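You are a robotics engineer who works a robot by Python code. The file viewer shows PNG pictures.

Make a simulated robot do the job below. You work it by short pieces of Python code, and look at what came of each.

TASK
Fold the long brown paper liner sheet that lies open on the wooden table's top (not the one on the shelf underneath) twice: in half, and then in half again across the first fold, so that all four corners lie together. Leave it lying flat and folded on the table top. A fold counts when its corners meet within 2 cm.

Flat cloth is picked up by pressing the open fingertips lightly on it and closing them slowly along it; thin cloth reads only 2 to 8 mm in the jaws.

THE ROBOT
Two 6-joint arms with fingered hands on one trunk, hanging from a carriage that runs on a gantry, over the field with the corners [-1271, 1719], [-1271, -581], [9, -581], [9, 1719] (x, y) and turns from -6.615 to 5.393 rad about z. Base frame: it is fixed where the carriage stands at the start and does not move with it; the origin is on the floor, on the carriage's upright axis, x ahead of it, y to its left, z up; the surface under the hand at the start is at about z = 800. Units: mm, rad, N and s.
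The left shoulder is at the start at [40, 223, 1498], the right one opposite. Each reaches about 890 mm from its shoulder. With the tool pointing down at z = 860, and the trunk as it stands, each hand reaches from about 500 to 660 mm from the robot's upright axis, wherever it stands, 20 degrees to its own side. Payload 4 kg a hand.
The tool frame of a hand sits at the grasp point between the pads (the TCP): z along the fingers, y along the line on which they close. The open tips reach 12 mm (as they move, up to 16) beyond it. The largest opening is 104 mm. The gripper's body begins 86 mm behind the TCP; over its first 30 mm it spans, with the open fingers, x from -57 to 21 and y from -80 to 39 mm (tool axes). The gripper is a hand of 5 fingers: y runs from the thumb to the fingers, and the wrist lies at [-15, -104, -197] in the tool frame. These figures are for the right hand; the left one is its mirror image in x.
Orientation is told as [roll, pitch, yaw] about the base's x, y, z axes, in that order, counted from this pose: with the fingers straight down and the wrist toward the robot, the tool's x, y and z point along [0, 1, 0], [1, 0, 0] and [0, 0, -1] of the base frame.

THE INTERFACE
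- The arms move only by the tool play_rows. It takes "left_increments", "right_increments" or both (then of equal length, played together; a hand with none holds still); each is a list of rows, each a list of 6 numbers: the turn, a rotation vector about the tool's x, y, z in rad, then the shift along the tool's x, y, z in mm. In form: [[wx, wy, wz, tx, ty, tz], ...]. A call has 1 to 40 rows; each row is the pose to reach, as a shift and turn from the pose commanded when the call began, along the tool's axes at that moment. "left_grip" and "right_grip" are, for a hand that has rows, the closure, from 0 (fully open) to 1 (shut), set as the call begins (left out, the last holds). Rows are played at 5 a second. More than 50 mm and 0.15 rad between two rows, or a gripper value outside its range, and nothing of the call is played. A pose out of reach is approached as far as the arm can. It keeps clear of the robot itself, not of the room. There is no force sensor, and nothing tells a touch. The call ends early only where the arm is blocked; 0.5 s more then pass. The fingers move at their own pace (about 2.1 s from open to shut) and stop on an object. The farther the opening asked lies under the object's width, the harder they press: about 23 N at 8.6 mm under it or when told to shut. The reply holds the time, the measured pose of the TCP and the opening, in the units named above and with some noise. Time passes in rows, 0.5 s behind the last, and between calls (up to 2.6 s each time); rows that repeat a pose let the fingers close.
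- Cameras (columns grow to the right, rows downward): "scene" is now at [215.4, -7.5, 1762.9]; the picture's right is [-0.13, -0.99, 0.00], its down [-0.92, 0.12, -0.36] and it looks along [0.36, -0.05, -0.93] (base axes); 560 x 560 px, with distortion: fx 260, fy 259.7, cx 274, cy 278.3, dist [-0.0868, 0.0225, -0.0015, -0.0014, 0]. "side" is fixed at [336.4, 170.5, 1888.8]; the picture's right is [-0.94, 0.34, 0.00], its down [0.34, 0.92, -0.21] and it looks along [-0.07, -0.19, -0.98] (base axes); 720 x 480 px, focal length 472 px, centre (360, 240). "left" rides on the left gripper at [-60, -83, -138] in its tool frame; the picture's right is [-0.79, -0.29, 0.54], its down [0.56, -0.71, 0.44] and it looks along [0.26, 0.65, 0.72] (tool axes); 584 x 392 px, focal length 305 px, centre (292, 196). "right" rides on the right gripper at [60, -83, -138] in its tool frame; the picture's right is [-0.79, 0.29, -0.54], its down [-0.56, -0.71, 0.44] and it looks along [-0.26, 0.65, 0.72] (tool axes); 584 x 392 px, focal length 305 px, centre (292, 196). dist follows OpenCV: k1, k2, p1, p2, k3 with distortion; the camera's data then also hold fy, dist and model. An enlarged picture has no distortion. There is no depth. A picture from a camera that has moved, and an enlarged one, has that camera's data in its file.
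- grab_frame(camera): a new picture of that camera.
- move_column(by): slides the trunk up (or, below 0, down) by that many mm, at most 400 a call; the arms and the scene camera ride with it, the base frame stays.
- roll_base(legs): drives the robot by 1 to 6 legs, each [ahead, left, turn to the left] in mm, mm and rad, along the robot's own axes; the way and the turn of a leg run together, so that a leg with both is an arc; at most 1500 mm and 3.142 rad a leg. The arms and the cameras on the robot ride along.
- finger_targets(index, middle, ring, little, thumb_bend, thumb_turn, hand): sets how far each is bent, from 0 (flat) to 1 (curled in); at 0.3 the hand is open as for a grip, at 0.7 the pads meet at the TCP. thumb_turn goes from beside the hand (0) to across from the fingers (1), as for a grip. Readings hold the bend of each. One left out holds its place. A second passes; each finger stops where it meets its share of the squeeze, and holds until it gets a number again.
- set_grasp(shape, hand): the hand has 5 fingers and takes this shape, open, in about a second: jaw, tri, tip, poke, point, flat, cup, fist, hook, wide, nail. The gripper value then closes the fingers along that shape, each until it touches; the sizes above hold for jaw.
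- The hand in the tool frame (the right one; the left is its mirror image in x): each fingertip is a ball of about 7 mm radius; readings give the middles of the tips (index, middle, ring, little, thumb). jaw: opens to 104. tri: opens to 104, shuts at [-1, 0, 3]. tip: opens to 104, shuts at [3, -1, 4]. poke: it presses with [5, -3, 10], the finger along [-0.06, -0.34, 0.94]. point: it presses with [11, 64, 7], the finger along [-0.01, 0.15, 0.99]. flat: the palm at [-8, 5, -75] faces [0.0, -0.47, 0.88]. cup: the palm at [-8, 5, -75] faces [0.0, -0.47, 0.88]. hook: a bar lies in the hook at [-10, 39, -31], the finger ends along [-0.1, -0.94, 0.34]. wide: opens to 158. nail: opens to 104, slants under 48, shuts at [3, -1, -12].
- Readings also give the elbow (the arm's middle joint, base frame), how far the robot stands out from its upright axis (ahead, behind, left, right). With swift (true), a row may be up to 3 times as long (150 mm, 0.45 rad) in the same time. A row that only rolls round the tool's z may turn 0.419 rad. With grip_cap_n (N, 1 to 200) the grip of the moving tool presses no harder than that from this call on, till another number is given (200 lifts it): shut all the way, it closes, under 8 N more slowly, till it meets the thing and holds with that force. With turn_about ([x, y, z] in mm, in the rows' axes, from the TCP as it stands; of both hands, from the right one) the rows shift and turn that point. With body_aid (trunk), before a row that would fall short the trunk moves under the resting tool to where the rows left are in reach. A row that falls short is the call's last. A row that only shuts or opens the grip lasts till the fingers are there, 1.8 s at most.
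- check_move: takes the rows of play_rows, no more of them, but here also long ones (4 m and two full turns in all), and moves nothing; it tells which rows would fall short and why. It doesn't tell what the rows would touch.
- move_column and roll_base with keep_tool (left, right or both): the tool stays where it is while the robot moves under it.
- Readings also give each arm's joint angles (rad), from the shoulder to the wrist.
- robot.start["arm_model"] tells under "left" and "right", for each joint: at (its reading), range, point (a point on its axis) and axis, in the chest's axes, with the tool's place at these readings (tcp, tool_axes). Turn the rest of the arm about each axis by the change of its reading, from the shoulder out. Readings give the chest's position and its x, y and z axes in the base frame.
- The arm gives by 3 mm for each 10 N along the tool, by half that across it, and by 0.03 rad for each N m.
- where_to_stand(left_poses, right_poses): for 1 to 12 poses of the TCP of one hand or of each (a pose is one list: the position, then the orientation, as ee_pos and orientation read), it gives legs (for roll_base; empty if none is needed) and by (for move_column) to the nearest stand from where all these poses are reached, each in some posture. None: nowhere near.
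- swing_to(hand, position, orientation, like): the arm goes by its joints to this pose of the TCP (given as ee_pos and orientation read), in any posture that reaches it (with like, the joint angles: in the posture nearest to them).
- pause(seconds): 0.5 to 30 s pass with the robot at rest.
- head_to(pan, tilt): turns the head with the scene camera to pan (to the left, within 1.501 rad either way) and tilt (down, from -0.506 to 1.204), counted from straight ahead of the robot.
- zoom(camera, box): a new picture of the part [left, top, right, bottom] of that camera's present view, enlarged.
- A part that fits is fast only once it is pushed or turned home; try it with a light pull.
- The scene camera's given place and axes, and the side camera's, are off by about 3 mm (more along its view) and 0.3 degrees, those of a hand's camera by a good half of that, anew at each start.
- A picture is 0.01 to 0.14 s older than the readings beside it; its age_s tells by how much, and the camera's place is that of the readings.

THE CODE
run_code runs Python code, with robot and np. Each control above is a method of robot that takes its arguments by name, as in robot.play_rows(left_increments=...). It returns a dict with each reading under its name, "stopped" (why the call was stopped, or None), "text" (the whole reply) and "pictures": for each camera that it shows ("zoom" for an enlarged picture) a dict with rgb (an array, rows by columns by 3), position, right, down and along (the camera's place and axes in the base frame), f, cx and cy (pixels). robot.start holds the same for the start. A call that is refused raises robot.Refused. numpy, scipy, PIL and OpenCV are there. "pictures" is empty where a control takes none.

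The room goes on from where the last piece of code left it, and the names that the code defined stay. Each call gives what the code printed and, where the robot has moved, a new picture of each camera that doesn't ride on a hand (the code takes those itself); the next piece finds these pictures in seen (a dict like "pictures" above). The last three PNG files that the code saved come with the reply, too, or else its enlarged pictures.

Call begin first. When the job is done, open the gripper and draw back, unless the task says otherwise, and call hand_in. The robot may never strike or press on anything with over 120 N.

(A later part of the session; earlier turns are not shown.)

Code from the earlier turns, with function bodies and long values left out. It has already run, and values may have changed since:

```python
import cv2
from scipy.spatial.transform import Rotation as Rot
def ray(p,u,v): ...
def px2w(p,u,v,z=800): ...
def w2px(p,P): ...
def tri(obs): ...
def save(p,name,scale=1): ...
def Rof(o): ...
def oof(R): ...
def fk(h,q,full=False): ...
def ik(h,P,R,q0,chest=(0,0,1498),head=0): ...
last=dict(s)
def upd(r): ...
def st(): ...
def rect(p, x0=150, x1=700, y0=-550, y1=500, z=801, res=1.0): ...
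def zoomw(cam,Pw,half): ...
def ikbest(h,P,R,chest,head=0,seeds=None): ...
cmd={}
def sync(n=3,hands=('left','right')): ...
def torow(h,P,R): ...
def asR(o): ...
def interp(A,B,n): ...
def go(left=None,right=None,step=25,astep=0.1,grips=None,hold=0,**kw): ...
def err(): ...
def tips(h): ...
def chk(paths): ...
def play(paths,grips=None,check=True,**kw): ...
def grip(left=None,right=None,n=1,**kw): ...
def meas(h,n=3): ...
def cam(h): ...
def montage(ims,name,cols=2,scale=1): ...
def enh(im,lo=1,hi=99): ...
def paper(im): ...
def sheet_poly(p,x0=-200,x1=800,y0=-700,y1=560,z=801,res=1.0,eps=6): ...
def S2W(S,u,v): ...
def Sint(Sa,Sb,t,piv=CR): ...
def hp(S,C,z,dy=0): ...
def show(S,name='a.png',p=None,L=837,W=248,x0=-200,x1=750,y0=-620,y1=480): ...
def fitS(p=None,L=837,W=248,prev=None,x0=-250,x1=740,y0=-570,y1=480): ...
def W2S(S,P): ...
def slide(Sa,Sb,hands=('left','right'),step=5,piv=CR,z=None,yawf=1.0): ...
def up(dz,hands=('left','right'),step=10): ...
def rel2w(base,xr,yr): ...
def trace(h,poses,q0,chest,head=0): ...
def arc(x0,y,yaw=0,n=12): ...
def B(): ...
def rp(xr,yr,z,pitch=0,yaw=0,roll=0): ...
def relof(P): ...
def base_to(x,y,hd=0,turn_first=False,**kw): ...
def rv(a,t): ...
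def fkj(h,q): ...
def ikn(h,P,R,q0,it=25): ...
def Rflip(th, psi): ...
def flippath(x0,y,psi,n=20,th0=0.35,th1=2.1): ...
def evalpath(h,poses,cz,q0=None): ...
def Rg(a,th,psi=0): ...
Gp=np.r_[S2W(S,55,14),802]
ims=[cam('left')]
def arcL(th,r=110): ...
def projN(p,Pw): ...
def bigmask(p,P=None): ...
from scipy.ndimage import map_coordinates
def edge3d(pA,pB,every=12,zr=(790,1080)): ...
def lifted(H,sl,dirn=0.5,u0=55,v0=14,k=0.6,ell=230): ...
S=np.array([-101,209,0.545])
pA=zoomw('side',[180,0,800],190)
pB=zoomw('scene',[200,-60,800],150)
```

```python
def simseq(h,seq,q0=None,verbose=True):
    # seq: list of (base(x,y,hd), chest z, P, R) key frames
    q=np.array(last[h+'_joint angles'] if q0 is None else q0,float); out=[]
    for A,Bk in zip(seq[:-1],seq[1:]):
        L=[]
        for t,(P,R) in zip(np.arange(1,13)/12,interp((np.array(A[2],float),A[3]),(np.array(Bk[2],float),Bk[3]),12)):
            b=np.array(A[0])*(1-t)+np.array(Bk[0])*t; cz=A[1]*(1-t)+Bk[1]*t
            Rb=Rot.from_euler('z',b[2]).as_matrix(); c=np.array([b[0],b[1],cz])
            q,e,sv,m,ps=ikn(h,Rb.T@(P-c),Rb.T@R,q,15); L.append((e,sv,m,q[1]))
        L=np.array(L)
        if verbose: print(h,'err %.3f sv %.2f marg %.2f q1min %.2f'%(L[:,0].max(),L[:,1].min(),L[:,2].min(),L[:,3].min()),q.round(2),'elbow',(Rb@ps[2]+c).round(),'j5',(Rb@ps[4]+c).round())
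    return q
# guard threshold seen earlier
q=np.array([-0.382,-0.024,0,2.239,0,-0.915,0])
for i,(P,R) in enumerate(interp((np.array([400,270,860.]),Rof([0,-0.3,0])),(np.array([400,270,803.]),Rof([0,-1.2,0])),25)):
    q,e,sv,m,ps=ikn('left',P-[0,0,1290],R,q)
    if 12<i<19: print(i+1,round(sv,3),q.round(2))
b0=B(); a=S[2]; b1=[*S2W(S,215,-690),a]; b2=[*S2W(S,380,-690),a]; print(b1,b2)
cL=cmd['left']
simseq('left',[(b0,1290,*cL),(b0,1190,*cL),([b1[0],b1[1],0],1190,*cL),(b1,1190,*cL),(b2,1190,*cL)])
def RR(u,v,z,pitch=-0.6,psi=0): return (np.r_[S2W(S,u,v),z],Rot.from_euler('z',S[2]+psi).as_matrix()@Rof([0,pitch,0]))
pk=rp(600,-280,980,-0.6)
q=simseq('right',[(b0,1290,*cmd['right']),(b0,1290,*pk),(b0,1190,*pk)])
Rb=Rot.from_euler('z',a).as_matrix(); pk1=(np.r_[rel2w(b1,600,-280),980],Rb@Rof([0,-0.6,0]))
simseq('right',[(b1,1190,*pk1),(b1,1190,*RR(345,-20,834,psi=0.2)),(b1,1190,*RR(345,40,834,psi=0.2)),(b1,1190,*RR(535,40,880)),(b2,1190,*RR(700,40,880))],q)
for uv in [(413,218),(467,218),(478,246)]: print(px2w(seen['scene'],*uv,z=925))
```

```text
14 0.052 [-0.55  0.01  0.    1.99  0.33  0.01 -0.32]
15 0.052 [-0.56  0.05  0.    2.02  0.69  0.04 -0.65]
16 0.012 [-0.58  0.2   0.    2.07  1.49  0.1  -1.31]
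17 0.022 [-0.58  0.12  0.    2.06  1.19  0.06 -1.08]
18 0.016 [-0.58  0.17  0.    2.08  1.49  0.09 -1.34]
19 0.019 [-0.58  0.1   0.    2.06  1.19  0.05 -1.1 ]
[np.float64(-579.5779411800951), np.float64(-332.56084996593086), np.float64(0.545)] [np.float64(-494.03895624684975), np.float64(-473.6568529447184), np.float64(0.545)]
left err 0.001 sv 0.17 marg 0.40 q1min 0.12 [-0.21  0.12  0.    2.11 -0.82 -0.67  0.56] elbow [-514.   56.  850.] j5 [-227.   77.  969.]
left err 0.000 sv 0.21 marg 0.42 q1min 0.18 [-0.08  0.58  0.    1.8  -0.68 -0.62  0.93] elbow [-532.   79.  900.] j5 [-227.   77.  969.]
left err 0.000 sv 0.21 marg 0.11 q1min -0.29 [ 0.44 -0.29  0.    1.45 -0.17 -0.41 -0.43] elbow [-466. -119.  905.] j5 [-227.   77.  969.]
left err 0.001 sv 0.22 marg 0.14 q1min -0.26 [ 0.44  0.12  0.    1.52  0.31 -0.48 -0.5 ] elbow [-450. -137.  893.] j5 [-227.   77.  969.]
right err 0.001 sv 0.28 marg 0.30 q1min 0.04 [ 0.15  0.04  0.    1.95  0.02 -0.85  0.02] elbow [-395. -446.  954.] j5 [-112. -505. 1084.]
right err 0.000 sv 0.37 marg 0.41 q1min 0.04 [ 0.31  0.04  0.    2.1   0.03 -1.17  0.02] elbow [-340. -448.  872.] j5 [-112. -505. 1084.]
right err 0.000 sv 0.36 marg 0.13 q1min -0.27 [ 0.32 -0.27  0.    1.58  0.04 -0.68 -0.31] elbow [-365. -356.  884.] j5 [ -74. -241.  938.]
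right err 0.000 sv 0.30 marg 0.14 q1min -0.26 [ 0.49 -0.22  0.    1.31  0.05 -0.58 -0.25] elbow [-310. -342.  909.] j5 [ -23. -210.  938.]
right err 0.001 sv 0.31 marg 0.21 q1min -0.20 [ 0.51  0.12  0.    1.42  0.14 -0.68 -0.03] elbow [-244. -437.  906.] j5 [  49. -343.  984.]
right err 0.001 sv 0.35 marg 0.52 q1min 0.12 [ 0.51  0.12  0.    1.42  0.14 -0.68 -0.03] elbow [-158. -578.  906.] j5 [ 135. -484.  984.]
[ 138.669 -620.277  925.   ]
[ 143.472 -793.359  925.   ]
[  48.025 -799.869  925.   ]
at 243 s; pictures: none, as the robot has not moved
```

```python
upd(robot.set_grasp(shape='tri',hand='right'))
go(right=rp(620,-300,1000,-0.6),grips={'right':0.5})
keepL=cmd['left']
r=upd(robot.move_column(by=-100,keep_tool='both')); sync(); st()
b1=[*S2W(S,235,-690),S[2]]
base_to(b1[0],b1[1],B()[2],keep_tool='left'); st(); print(cmd['left'][0]-keepL[0])
r=upd(robot.roll_base(legs=[[0,0,float(S[2]-B()[2])]],keep_tool='left')); sync(); st(); print(cmd['left'][0]-keepL[0]); print(r['text'][-300:])
save(cam('right'),'r.png',1.5)
```

```text
left [-30.9, 170.1, 912.7] [0.458, -0.779, 0.104] w 0.1 q [-0.199, 0.12, 0.0, 2.1, -0.831, -0.661, 0.567]
right [104.7, -509.1, 999.5] [-0.001, -0.598, 0.003] w 52.4 q [0.382, 0.119, 0.0, 2.047, 0.082, -1.187, 0.059]
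base [-514.3, -210.0, 0.0] chest [-514.6, -211.3, 1192.2] t 250.8
left [-35.0, 172.4, 911.7] [0.458, -0.779, 0.106] w 0.1 q [-0.122, 0.658, 0.0, 1.785, -0.7, -0.609, 1.042]
right [49.8, -644.8, 998.8] [-0.001, -0.596, 0.007] w 52.4 q [0.382, 0.12, 0.0, 2.047, 0.084, -1.185, 0.059]
base [-569.0, -350.1, 0.006] chest [-570.6, -351.1, 1191.2] t 256.2
[-3.283  1.88  -0.3  ]
left [-30.3, 168.7, 913.5] [0.467, -0.782, 0.099] w 0.1 q [0.438, -0.243, 0.0, 1.468, -0.11, -0.424, -0.44]
right [114.6, -289.2, 1000.1] [-0.003, -0.597, 0.54] w 52.4 q [0.382, 0.12, 0.0, 2.047, 0.084, -1.185, 0.059]
base [-573.7, -348.0, 0.541] chest [-570.6, -351.0, 1191.2] t 262.8
[ 1.517 -1.82   1.533]
-477.2, 885.8]
trunk travel left (down, up): [-365.0, 435.0]
robot x, y, heading: [-573.7, -348.0, 0.541]
stands out: [749.0, 94.0, 290.0, 360.0]
chest position: [-570.6, -350.9, 1191.2]
chest axes: [[0.858, 0.5137, 0.0001], [-0.5137, 0.858, 0.0001], [0.0, -0.0002, 1.0]]
head pan, tilt: [0.0, 1.201]
at 263 s; pictures: scene, side, r.png
```

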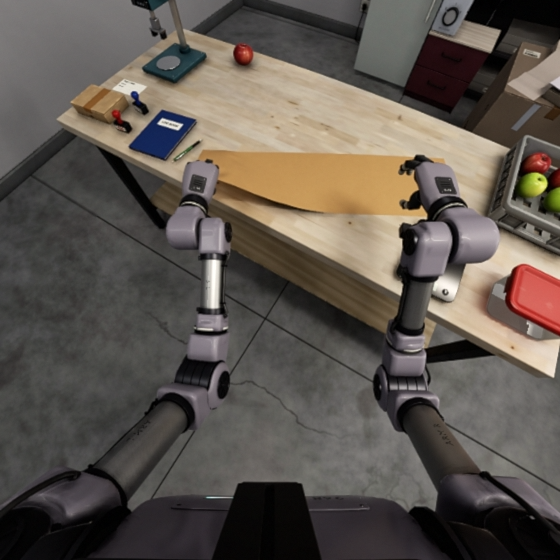

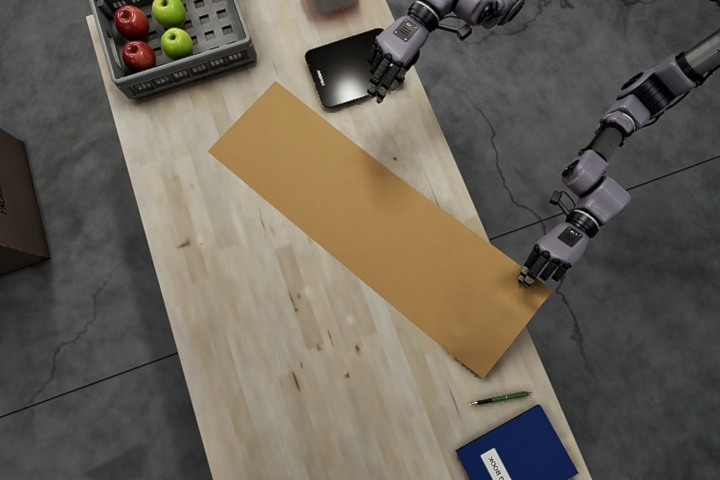

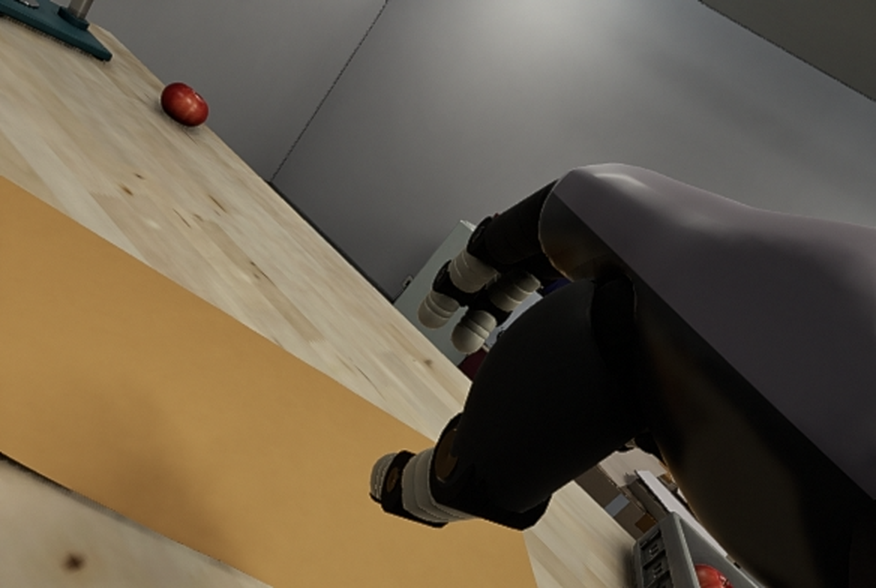

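```python
go(right=RR(330,-30,900,psi=0.5))
go(right=RR(307,-8,850,psi=0.5),step=10)
go(right=RR(307,-8,833,psi=0.5),step=4,hold=1); err(); st()
print([np.round(np.r_[W2S(S,t),t[2]]) for t in tips('right')])
save(cam('right'),'r.png',1.5)
save(zoomw('scene',np.r_[S2W(S,280,0),810],70),'b.png'); save(zoomw('side',np.r_[S2W(S,280,0),810],80),'a.png')
```

```text
Traceback (most recent call last):
  File "code36", line 3, in <module>
    go(right=RR(307,-8,850,psi=0.5),step=10)
    ~~^^^^^^^^^^^^^^^^^^^^^^^^^^^^^^^^^^^^^^
  File "code7", line 39, in go
    return play({h:interp(cmd[h],t,n)+[t]*hold for h,t in T.items()},grips,**kw)
  File "code9", line 12, in play
    if bad: raise RuntimeError('would fall short: %s'%bad)
            ^^^^^^^^^^^^^^^^^^^^^^^^^^^^^^^^^^^^^^^^^^^^^^
RuntimeError: would fall short: [('right hand would fall short', "row 1, 2, 3, 4, 5, 6 (row 1: the arm would meet the robot's body; short by 10.0 mm and 0.0 rad; another posture of the arm reaches the last pose; with body_aid the robot looks for a place from which the rows are in reach)")]
at 265 s; pictures: scene, side
```

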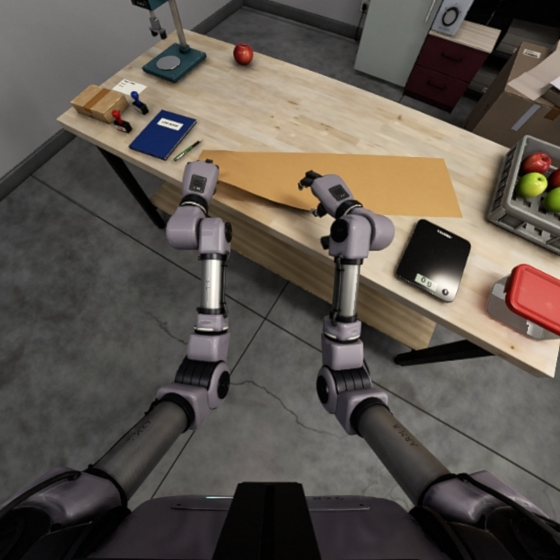

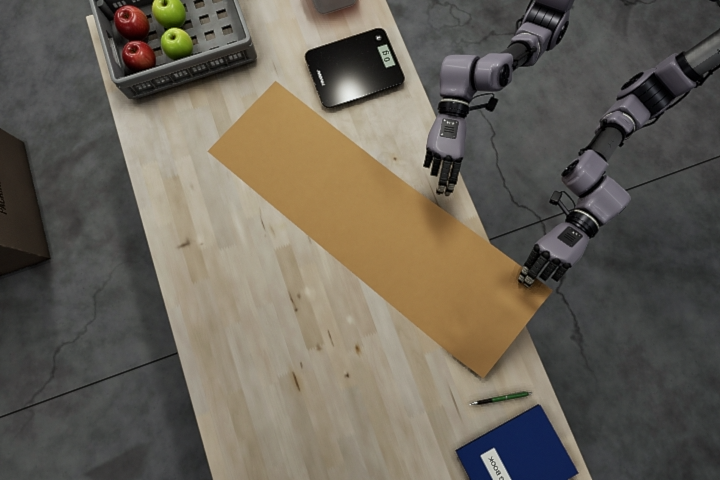

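```python
st()
for u in [300,320,340]:
  for psi in [0.7,0.9,1.1]:
    A=RR(335,-30,895,psi=psi);Bq=RR(u,-12,833,psi=psi);C=RR(u-5,35,833,psi=psi)
    r=chk({'right':interp(cmd['right'],A,6)+interp(A,Bq,6)+interp(Bq,C,4)})
    print(u,psi,r[0][1][:90] if r else 'ok')
```

```text
left [-30.1, 168.5, 913.9] [0.466, -0.782, 0.099] w 0.1 q [0.438, -0.243, 0.0, 1.468, -0.112, -0.424, -0.44]
right [44.2, -90.9, 900.7] [-0.001, -0.597, 1.035] w 52.4 q [0.407, -0.234, 0.0, 1.726, 0.349, -1.025, -0.534]
base [-573.7, -348.1, 0.541] chest [-570.6, -351.2, 1191.2] t 265.4
300 0.7 ok
300 0.9 ok
300 1.1 ok
320 0.7 ok
320 0.9 ok
320 1.1 ok
340 0.7 ok
340 0.9 ok
340 1.1 ok
at 265 s; pictures: scene, side
```

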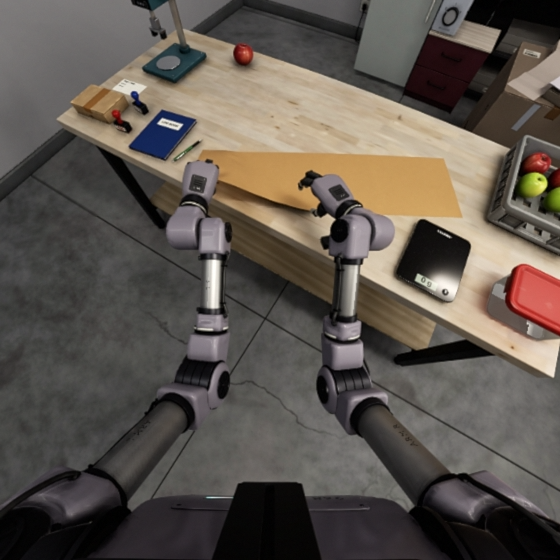

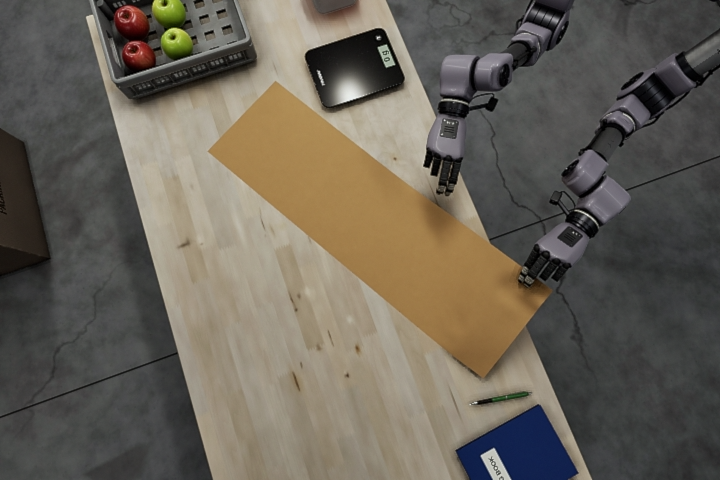

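```python
go(right=RR(335,-30,895,psi=0.7))
go(right=RR(300,-10,850,psi=0.7),step=10)
go(right=RR(300,-10,834,psi=0.7),step=4,hold=1); err()
def stips(h): return [np.round(np.r_[W2S(S,t),t[2]]).tolist() for t in tips(h)]
print(stips('right'))
save(cam('right'),'r.png',1.5)
save(zoomw('scene',np.r_[S2W(S,280,0),810],70),'b.png'); save(zoomw('side',np.r_[S2W(S,280,0),810],80),'a.png')
```

```text
left cmd [-30.267 168.7   913.533] d [0.167 0.1   0.467] rot [ 0.  0. -0.] w 0.1
right cmd [ 45.974 -52.722 834.   ] d [ 0.426 -2.378  0.5  ] rot [-0.001  0.    -0.007] w 52.4
[[277.0, 6.0, 850.0], [291.0, 19.0, 850.0], [346.0, -22.0, 877.0], [362.0, -17.0, 880.0], [320.0, -32.0, 812.0]]
at 270 s; pictures: scene, side, r.png, b.png, a.png
```

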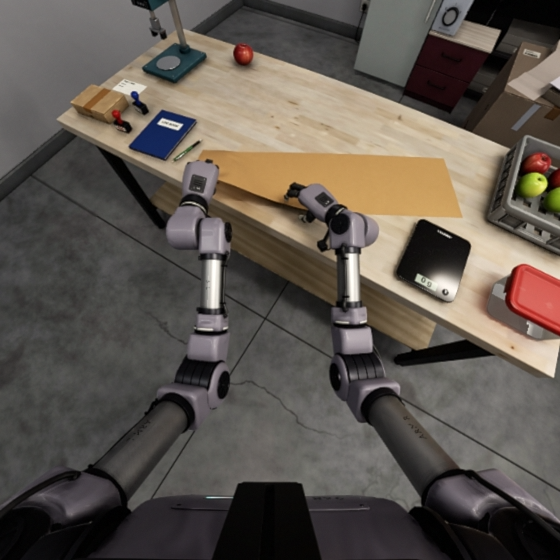

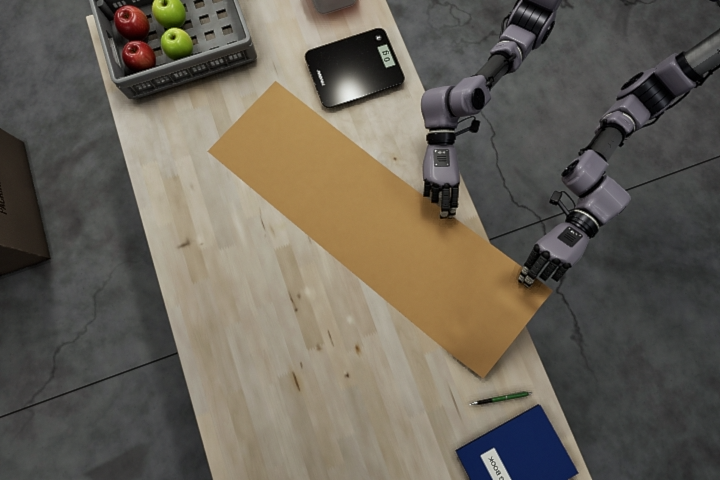

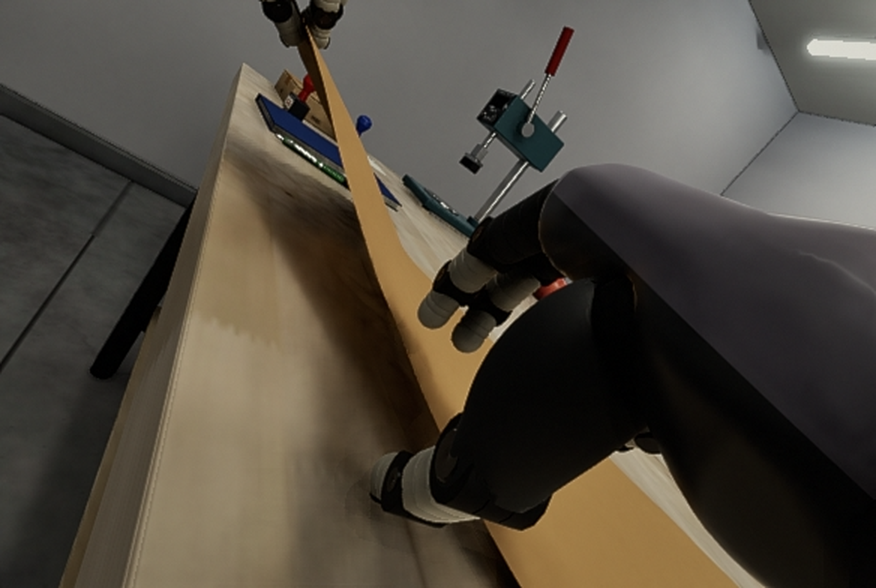

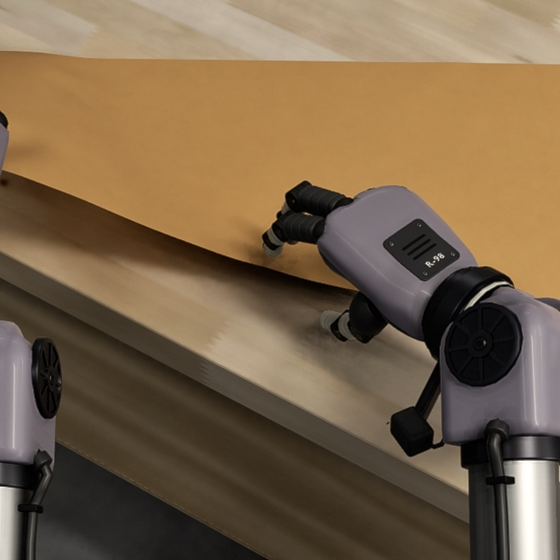

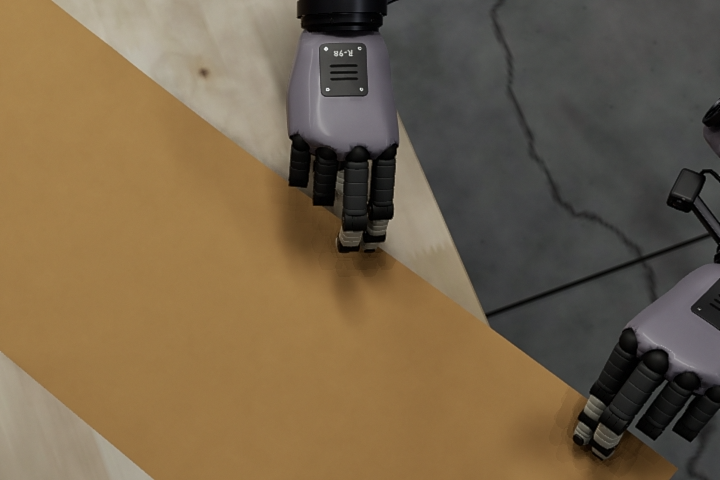

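```python
ims=[]
go(right=RR(284,26,832,psi=0.8),step=4,hold=1); print(stips('right')); ims.append(cam('right'))
go(right=RR(284,36,840,psi=0.8),step=3,hold=1); print(stips('right')); ims.append(cam('right'))
go(right=RR(286,42,862,psi=0.75),step=4,hold=1); print(stips('right')); ims.append(cam('right'))
montage(ims,'r.png')
save(zoomw('scene',np.r_[S2W(S,280,0),810],70),'b.png')
```

```text
[[260.0, 39.0, 849.0], [273.0, 53.0, 848.0], [332.0, 18.0, 875.0], [348.0, 25.0, 878.0], [307.0, 6.0, 811.0]]
[[260.0, 49.0, 856.0], [273.0, 63.0, 856.0], [332.0, 28.0, 883.0], [347.0, 35.0, 886.0], [306.0, 15.0, 818.0]]
[[262.0, 57.0, 878.0], [275.0, 70.0, 878.0], [333.0, 32.0, 905.0], [349.0, 38.0, 908.0], [307.0, 21.0, 840.0]]
at 276 s; pictures: scene, side, r.png, b.png
```

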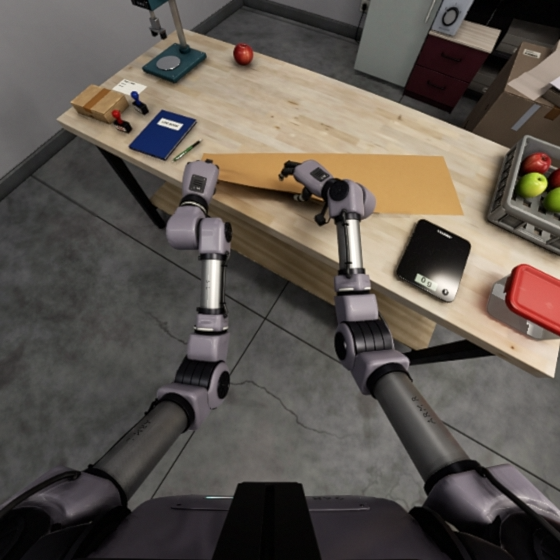

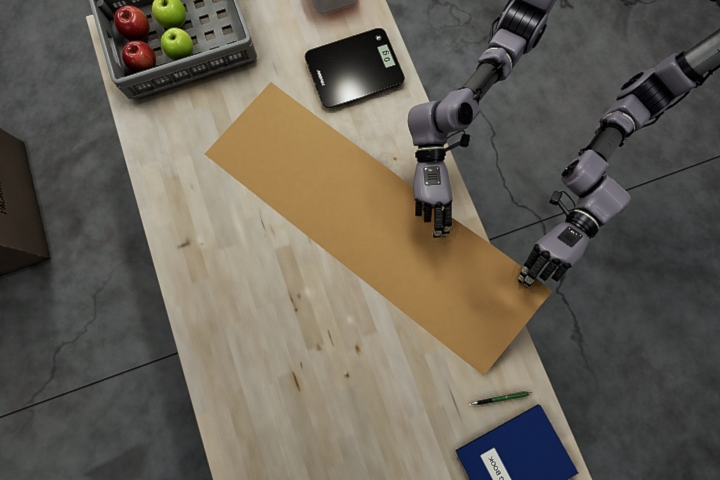

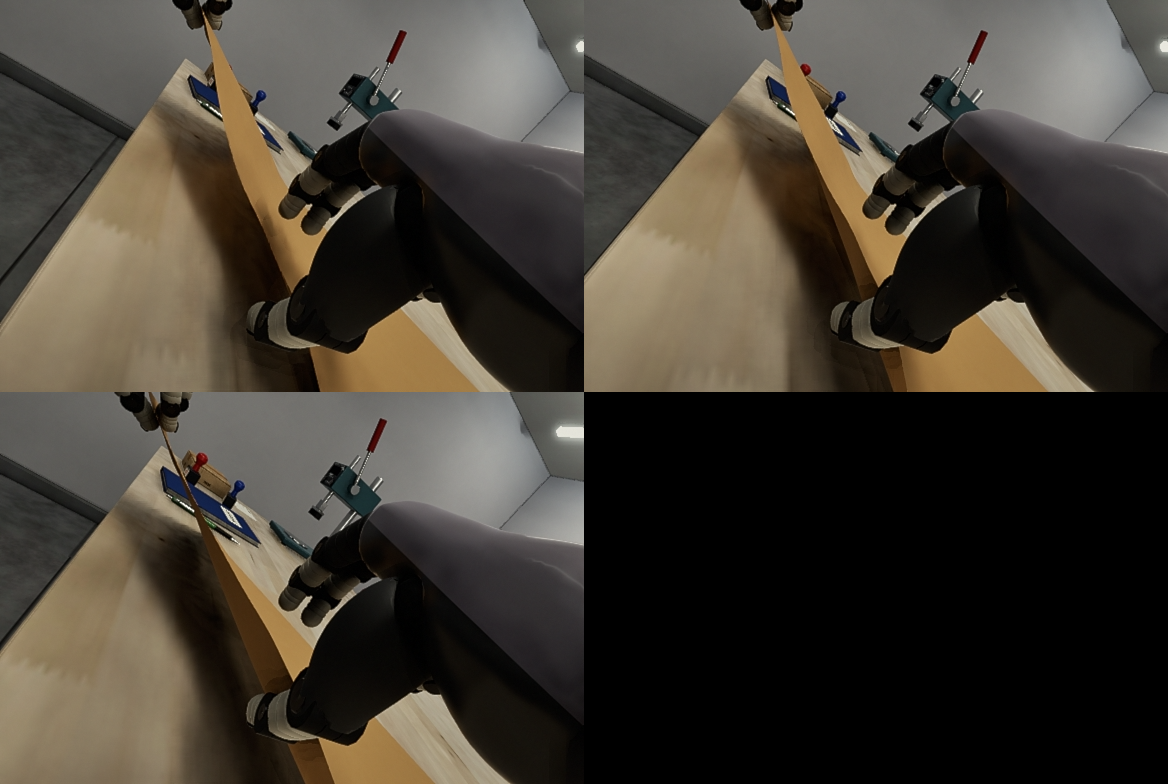

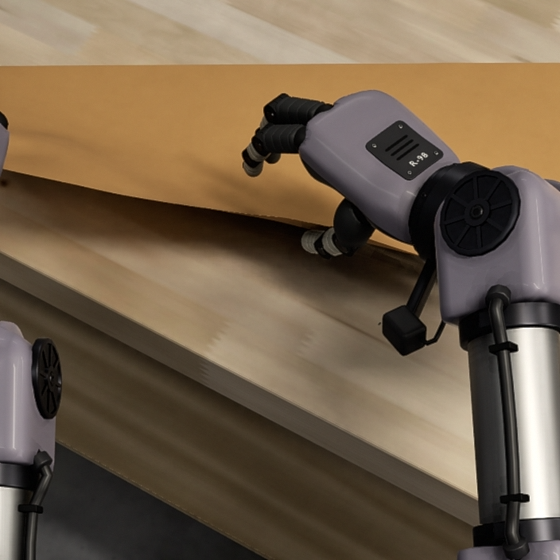

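```python
def corners(p=None,eps=7):
    b,a,im=sheet_poly(p or cam('side'),eps=eps); return a
print(corners())
def TH(u,v,z,pitch=-0.6,psi=0,tip=(0,-33.5,3)):
    P,R=RR(u,v,z,pitch,psi); return (P-R@np.array(tip),R)
ims=[]
go(right=TH(370,24,845,-0.65,0.4),step=5,astep=0.04); print(stips('right')); ims.append(cam('right'))
go(right=TH(450,26,848,-0.7,0.1),step=5,astep=0.04); print(stips('right')); ims.append(cam('right'))
print(corners())
montage(ims,'r.png')
save(zoomw('scene',np.r_[S2W(S,400,50),810],140),'b.png')
```

```text
[[ 538. -380.]
 [ 107.  334.]
 [-112.  219.]
 [ -93.  180.]
 [ -68.  192.]
 [ -54.  174.]
 [ -72.  142.]
 [  32.  -18.]
 [  62.   14.]
 [  92.    6.]
 [  64.  -61.]
 [  75.  -59.]
 [  86.  -32.]
 [  98.  -36.]
 [  92.  -53.]
 [ 112.  -58.]
 [  98.  -87.]
 [  96. -127.]
 [ 330. -503.]]
[[343.0, 68.0, 884.0], [360.0, 76.0, 884.0], [401.0, 19.0, 907.0], [419.0, 19.0, 910.0], [372.0, 21.0, 843.0]]
[[439.0, 75.0, 892.0], [457.0, 77.0, 892.0], [480.0, 10.0, 912.0], [497.0, 5.0, 914.0], [452.0, 24.0, 849.0]]
[[ 547. -375.]
 [ 106.  332.]
 [-112.  219.]
 [ -94.  181.]
 [ -68.  193.]
 [ -54.  174.]
 [ -72.  141.]
 [ 135. -172.]
 [ 176. -144.]
 [ 185. -149.]
 [ 149. -192.]
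 [ 159. -194.]
 [ 189. -162.]
 [ 199. -172.]
 [ 178. -198.]
 [ 176. -237.]
 [ 341. -505.]]
at 284 s; pictures: scene, side, r.png, b.png
```

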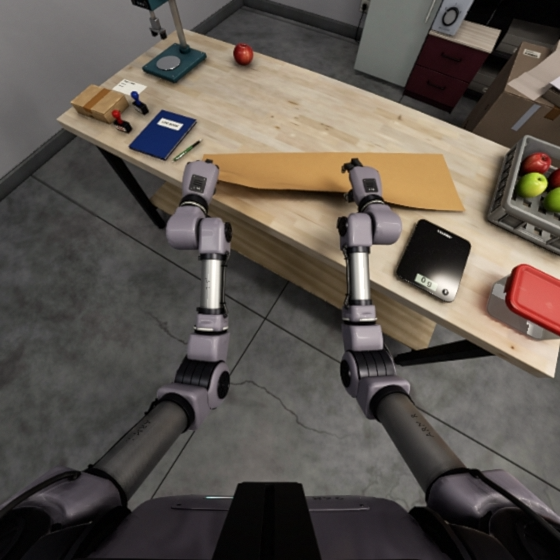

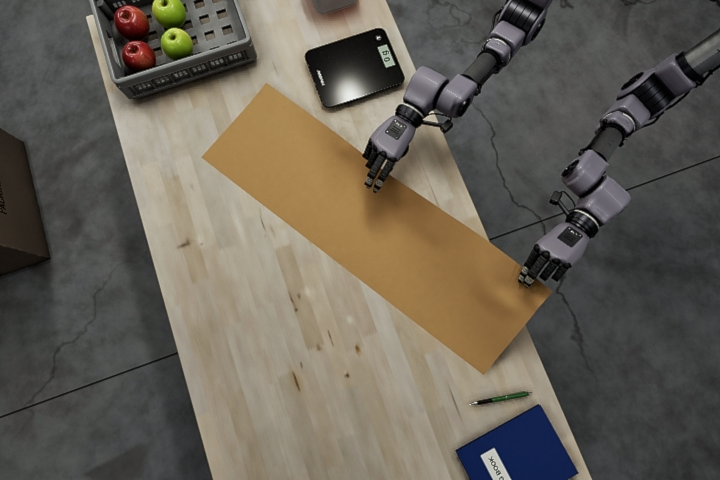

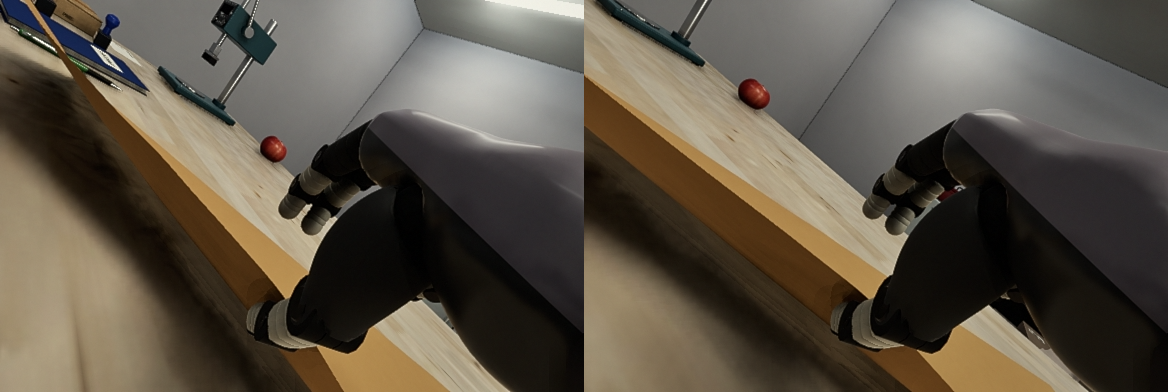

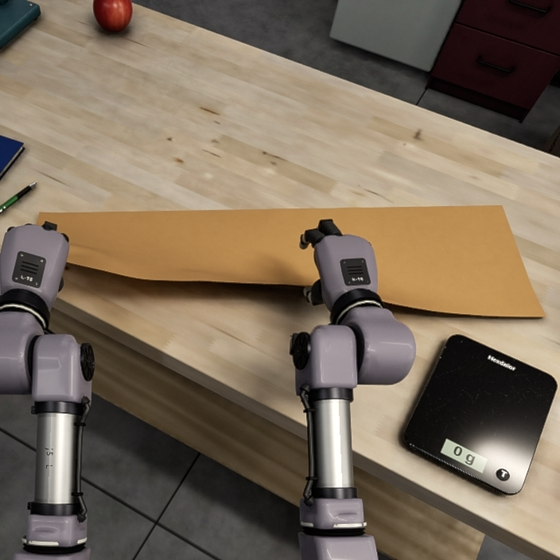

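```python
go(left=lifted(68,0.5,dirn=0.12,k=0.7),step=4,astep=0.04)
S=np.array([-103,203,0.556])
ims=[]
go(right=TH(600,24,850,-0.7,0.0),step=5,astep=0.04); print(stips('right')); ims.append(cam('right'))
print(corners())
b2=S2W(S,385,-660); base_to(b2[0],b2[1],S[2],keep_tool='both'); st(); ims.append(cam('right')); ims.append(cam('left'))
print(stips('right'),stips('left'))
montage(ims,'r.png')
save(zoomw('scene',np.r_[S2W(S,400,50),810],160),'b.png')
```

```text
clock: 286.6
left_ee_pos: [-45.8, 174.4, 880.1]
left_orientation: [0.164, -0.967, 0.378]
left_gripper_width: 0.1
left_shape: tri
left_bend: [0.69, 0.71, 1.0, 1.0, 0.7, 1.0]
left_fingertips: [[-6.1, 4.6, 3.7], [9.9, 3.8, 5.7], [27.1, -4.2, -64.8], [43.1, -6.8, -70.3], [-0.1, -10.5, 3.8]]
left_joint angles: [0.356, -0.194, 0.0, 1.342, -0.323, -0.086, 0.045]
left_elbow: [-490.1, -121.2, 886.0]
left hand out of reach, approached as far as the arm can: row 11 (row 11: the arm can't take that pose from this posture; short by 6.0 mm and 0.035 rad)
right_ee_pos: [173.9, -151.0, 873.9]
right_orientation: [0.001, -0.705, 0.639]
right_gripper_width: 52.4
right_shape: tri
right_bend: [0.5, 0.5, 0.95, 0.96, 0.51, 1.0]
right_fingertips: [[8.9, 32.7, 3.5], [-10.0, 33.4, 4.2], [-26.4, -6.6, -55.7], [-42.1, -10.3, -61.7], [0.2, -35.3, 3.1]]
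right_joint angles: [0.49, -0.089, 0.0, 1.375, 0.079, -0.524, -0.157]
right_elbow: [-275.4, -397.3, 902.4]
left joints allow a turn about the tool's z of: [0.0, 0.0]
trunk travel left (down, up): [-365.0, 435.0]
robot x, y, heading: [-573.7, -348.0, 0.541]
stands out: [783.0, 94.0, 288.0, 288.0]
chest position: [-570.6, -351.0, 1191.2]
chest axes: [[0.8581, 0.5135, 0.0], [-0.5135, 0.8581, 0.0], [0.0, 0.0, 1.0]]
head pan, tilt: [0.0, 1.201]
Traceback (most recent call last):
  File "code41", line 2, in <module>
    go(left=lifted(68,0.5,dirn=0.12,k=0.7),step=4,astep=0.04)
    ~~^^^^^^^^^^^^^^^^^^^^^^^^^^^^^^^^^^^^^^^^^^^^^^^^^^^^^^^
  File "code7", line 39, in go
    return play({h:interp(cmd[h],t,n)+[t]*hold for h,t in T.items()},grips,**kw)
  File "code9", line 22, in play
    print(r['text']); sync(); raise RuntimeError('stopped %s %s'%(odd,big))
                              ^^^^^^^^^^^^^^^^^^^^^^^^^^^^^^^^^^^^^^^^^^^^^
RuntimeError: stopped ['left hand out of reach, approached as far as the arm can'] []
at 288 s; pictures: scene, side
```

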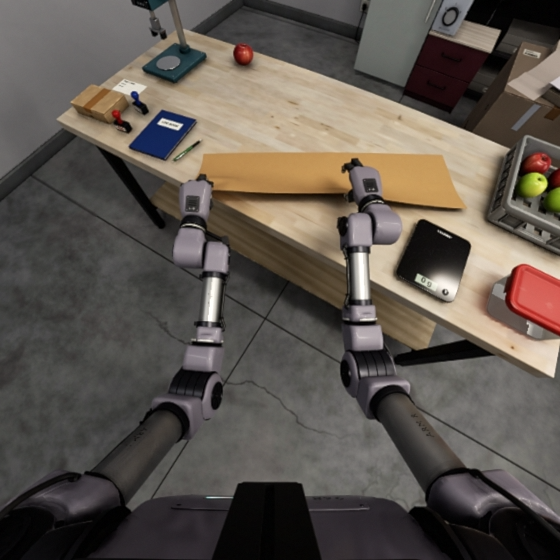

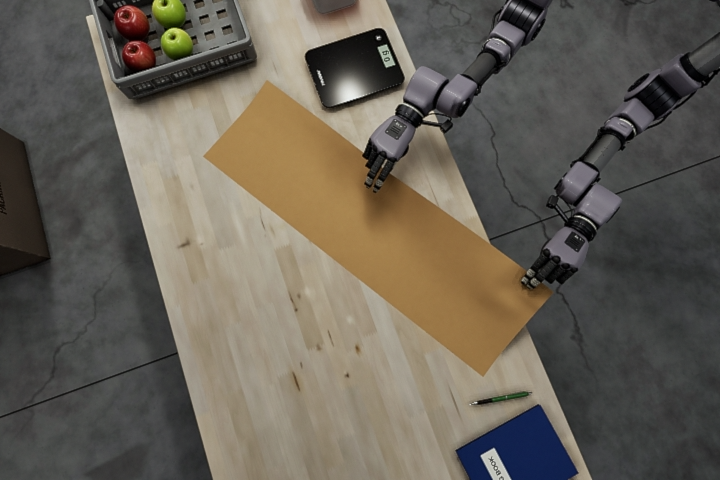

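```python
S=np.array([-103,203,0.556])
go(left=RR(54,38,895,-0.75,-0.08),right=TH(470,30,862,-0.7,0.05),step=4,astep=0.04); st()
ims=[]
go(right=TH(600,33,868,-0.7,0.0),step=5,astep=0.04); print(stips('right')); ims.append(cam('right'))
print(corners())
b2=S2W(S,380,-660); base_to(b2[0],b2[1],S[2],keep_tool='both'); st(); ims.append(cam('right')); ims.append(cam('left'))
print(stips('right'),stips('left'))
montage(ims,'r.png')
save(zoomw('scene',np.r_[S2W(S,400,50),810],160),'b.png')
```

```text
left [-42.0, 175.8, 894.7] [-0.012, -0.755, 0.484] w 0.1 q [0.435, -0.187, 0.0, 1.471, -0.087, -0.51, -0.08]
right [188.5, -167.0, 883.7] [0.002, -0.698, 0.607] w 52.4 q [0.511, -0.054, 0.0, 1.377, 0.061, -0.546, -0.106]
base [-573.7, -348.1, 0.541] chest [-570.7, -351.1, 1191.2] t 290.3
[[591.0, 84.0, 908.0], [610.0, 85.0, 908.0], [627.0, 16.0, 928.0], [643.0, 9.0, 931.0], [600.0, 31.0, 865.0]]
[[ 351. -535.]
 [ 415. -457.]
 [ 537. -376.]
 [ 103.  333.]
 [-115.  226.]
 [-113.  208.]
 [ -80.  204.]
 [ -59.  182.]
 [ -79.  156.]
 [ 222. -324.]
 [ 240. -330.]
 [ 275. -290.]
 [ 280. -313.]
 [ 296. -316.]
 [ 266. -385.]]
left [-42.0, 177.2, 893.5] [-0.012, -0.756, 0.479] w 0.1 q [0.351, 0.215, 0.0, 1.602, 0.358, -0.557, -0.124]
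right [261.0, -278.2, 889.4] [0.003, -0.697, 0.549] w 52.4 q [0.422, -0.141, 0.0, 1.501, -0.157, -0.579, 0.021]
base [-459.4, -467.8, 0.554] chest [-460.0, -469.3, 1192.0] t 302.0
[[592.0, 83.0, 908.0], [611.0, 83.0, 908.0], [627.0, 14.0, 928.0], [643.0, 7.0, 930.0], [600.0, 30.0, 864.0]] [[61.0, 44.0, 892.0], [44.0, 43.0, 891.0], [23.0, -7.0, 938.0], [6.0, -11.0, 940.0], [54.0, 33.0, 884.0]]
at 302 s; pictures: scene, side, r.png, b.png
```

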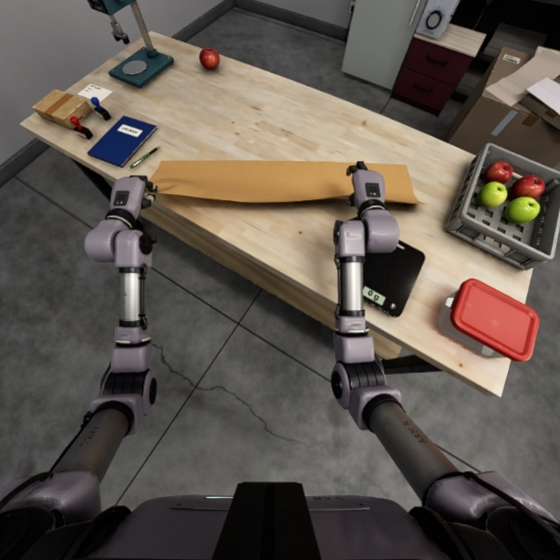

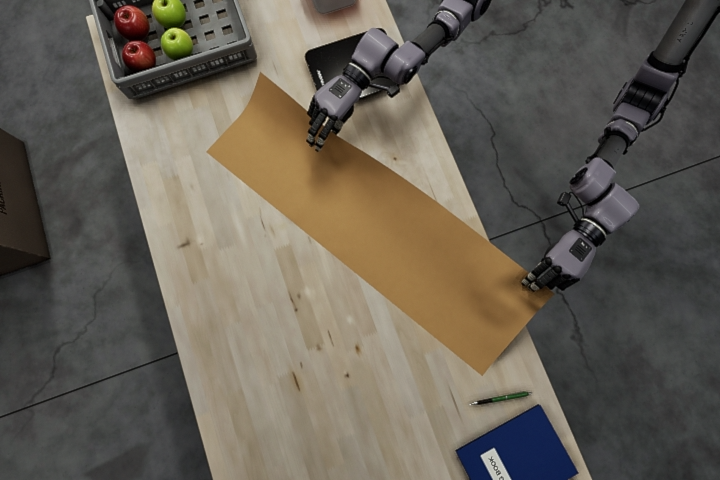

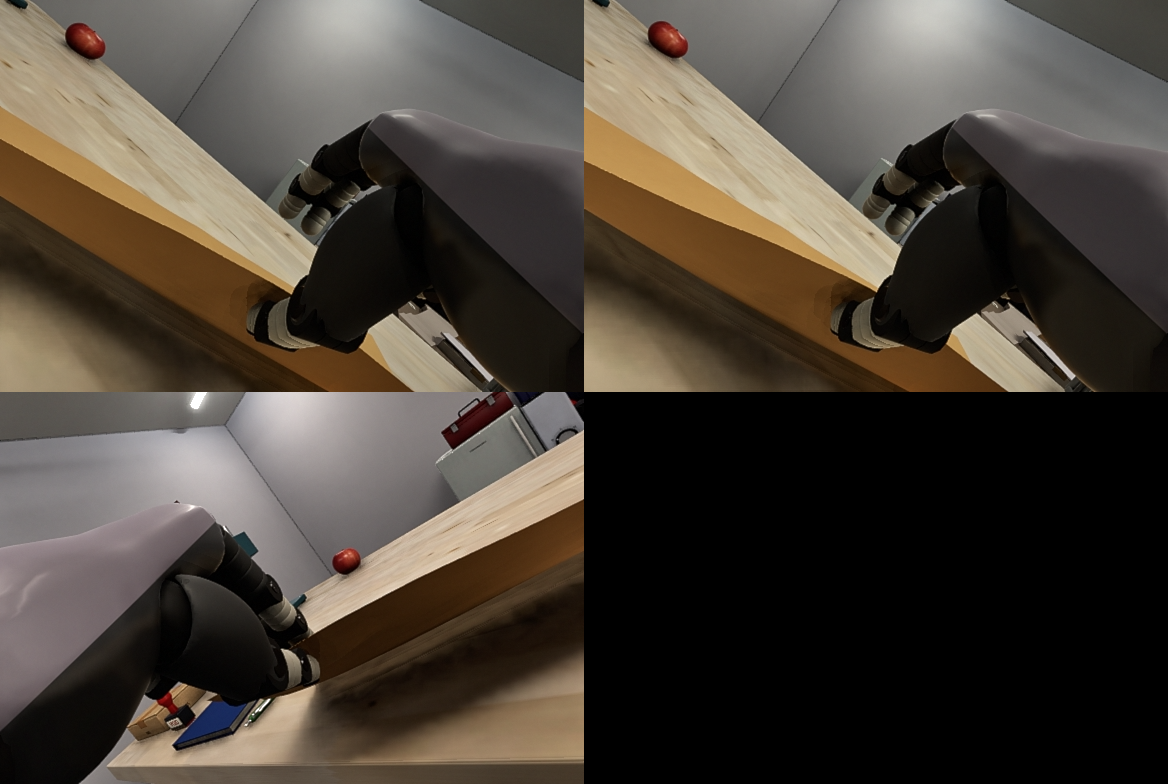

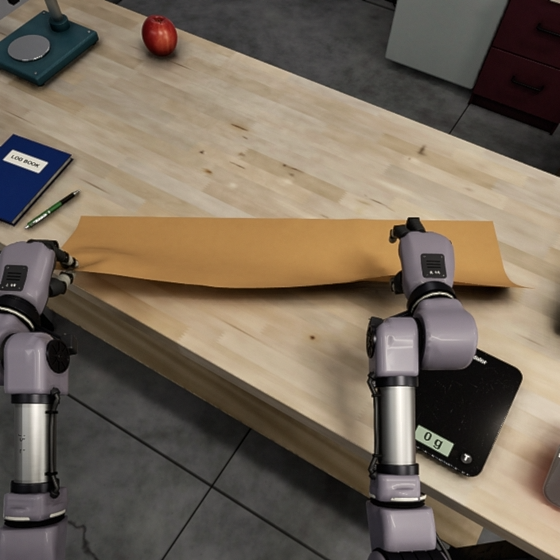

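```python
ims=[]
go(right=TH(665,34,870,-0.72,0.0),step=5); ims.append(cam('right'))
for g,ty in [(0.62,-27),(0.74,-21),(0.86,-14.5)]:
    go(right=TH(665,34,870,-0.72,0.0,tip=(0,ty,3)),step=2.5,grips={'right':g},hold=1)
ims.append(cam('right')); print(stips('right'),last['right_gripper_width'])
go(right=TH(665,34,870,-0.72,0.0,tip=(0,-9,3)),step=1.5,grips={'right':1.0},hold=5,grip_cap_n=6)
ims.append(cam('right')); print(stips('right'),last['right_gripper_width'],last['right_fingertips'])
ims.append(cam('left'))
montage(ims,'r.png')
save(zoomw('side',np.r_[S2W(S,665,30),870],70),'a.png')
save(zoomw('scene',np.r_[S2W(S,400,50),810],165),'b.png')
```

```text
[[656.0, 54.0, 888.0], [672.0, 56.0, 889.0], [688.0, 1.0, 919.0], [704.0, -6.0, 923.0], [662.0, 35.0, 873.0]] 14.2
[[657.0, 44.0, 876.0], [674.0, 46.0, 876.0], [691.0, -7.0, 921.0], [705.0, -13.0, 923.0], [664.0, 34.0, 868.0]] 0.0 [[6.3, 3.4, 4.7], [-10.1, 4.8, 5.7], [-27.2, -5.7, -62.1], [-41.7, -8.6, -68.0], [-0.2, -9.7, 3.9]]
at 313 s; pictures: scene, side, r.png, a.png, b.png
```

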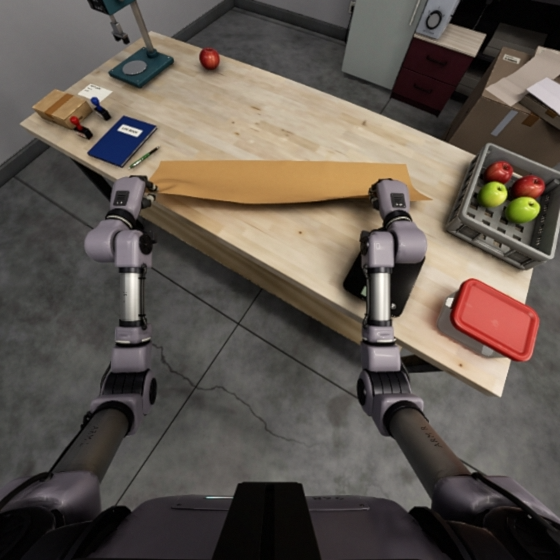

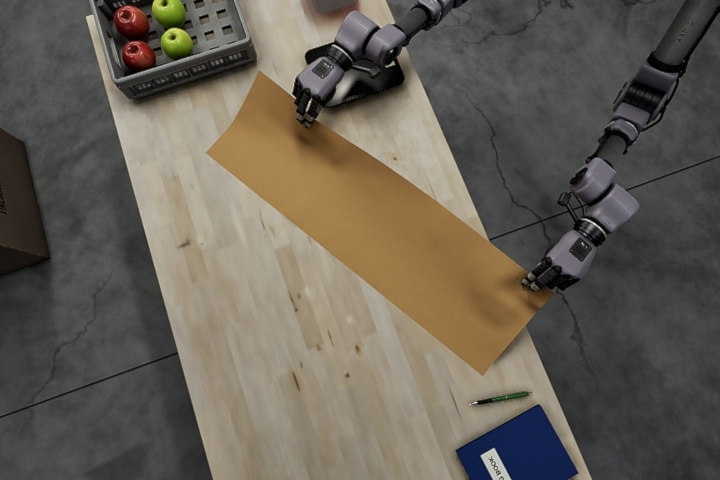

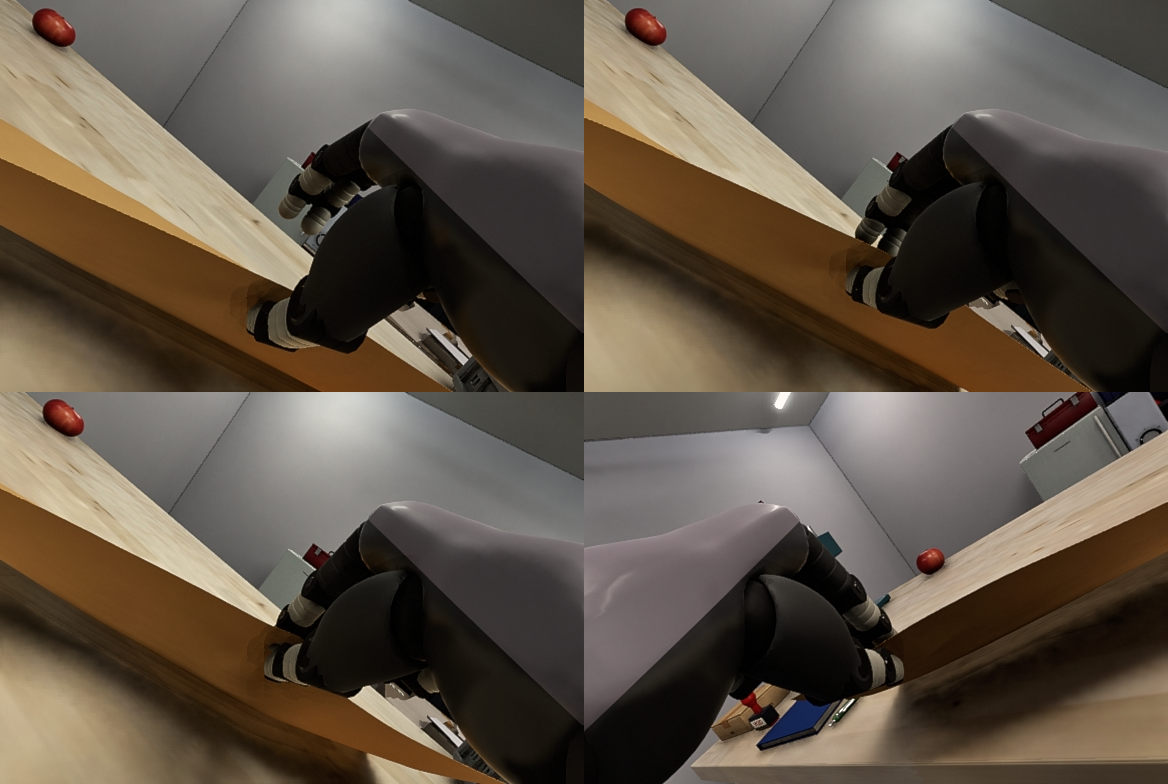

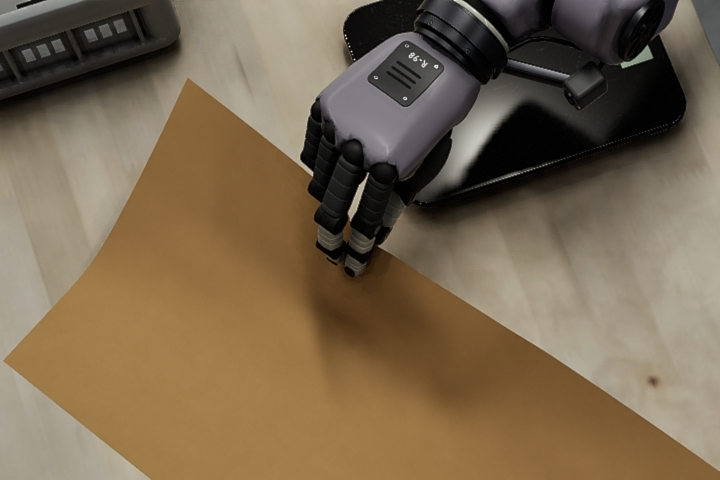

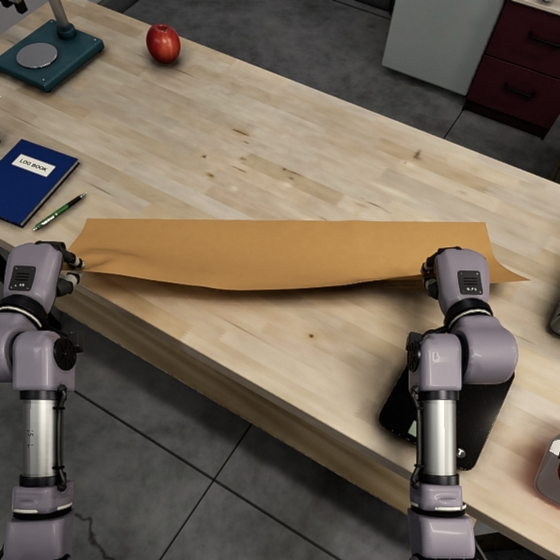

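```python
ims=[]
go(left=TH(54,33,882,-0.74,-0.05,tip=(0,-17,3)),step=3,grips={'left':0.8},hold=3); print(stips('left'),last['left_gripper_width']); ims.append(cam('left'))
go(left=TH(110,34,873,-0.72,0.0,tip=(0,-17,3)),step=4); ims.append(cam('left'))
go(left=TH(172,35,870,-0.72,0.0,tip=(0,-17,3)),step=4); print(stips('left')); ims.append(cam('left'))
ims.append(cam('right'))
montage(ims,'r.png')
pA=zoomw('side',[180,0,800],190); pB=zoomw('scene',np.r_[S2W(S,400,50),810],165)
save(pA,'a.png'); save(pB,'b.png')
```

```text
[[64.0, 60.0, 905.0], [47.0, 60.0, 905.0], [28.0, 2.0, 933.0], [11.0, -3.0, 935.0], [55.0, 32.0, 881.0]] 22.0
[[180.0, 61.0, 893.0], [163.0, 61.0, 893.0], [147.0, 3.0, 922.0], [130.0, -4.0, 925.0], [172.0, 32.0, 870.0]]
at 322 s; pictures: scene, side, r.png, a.png, b.png
```

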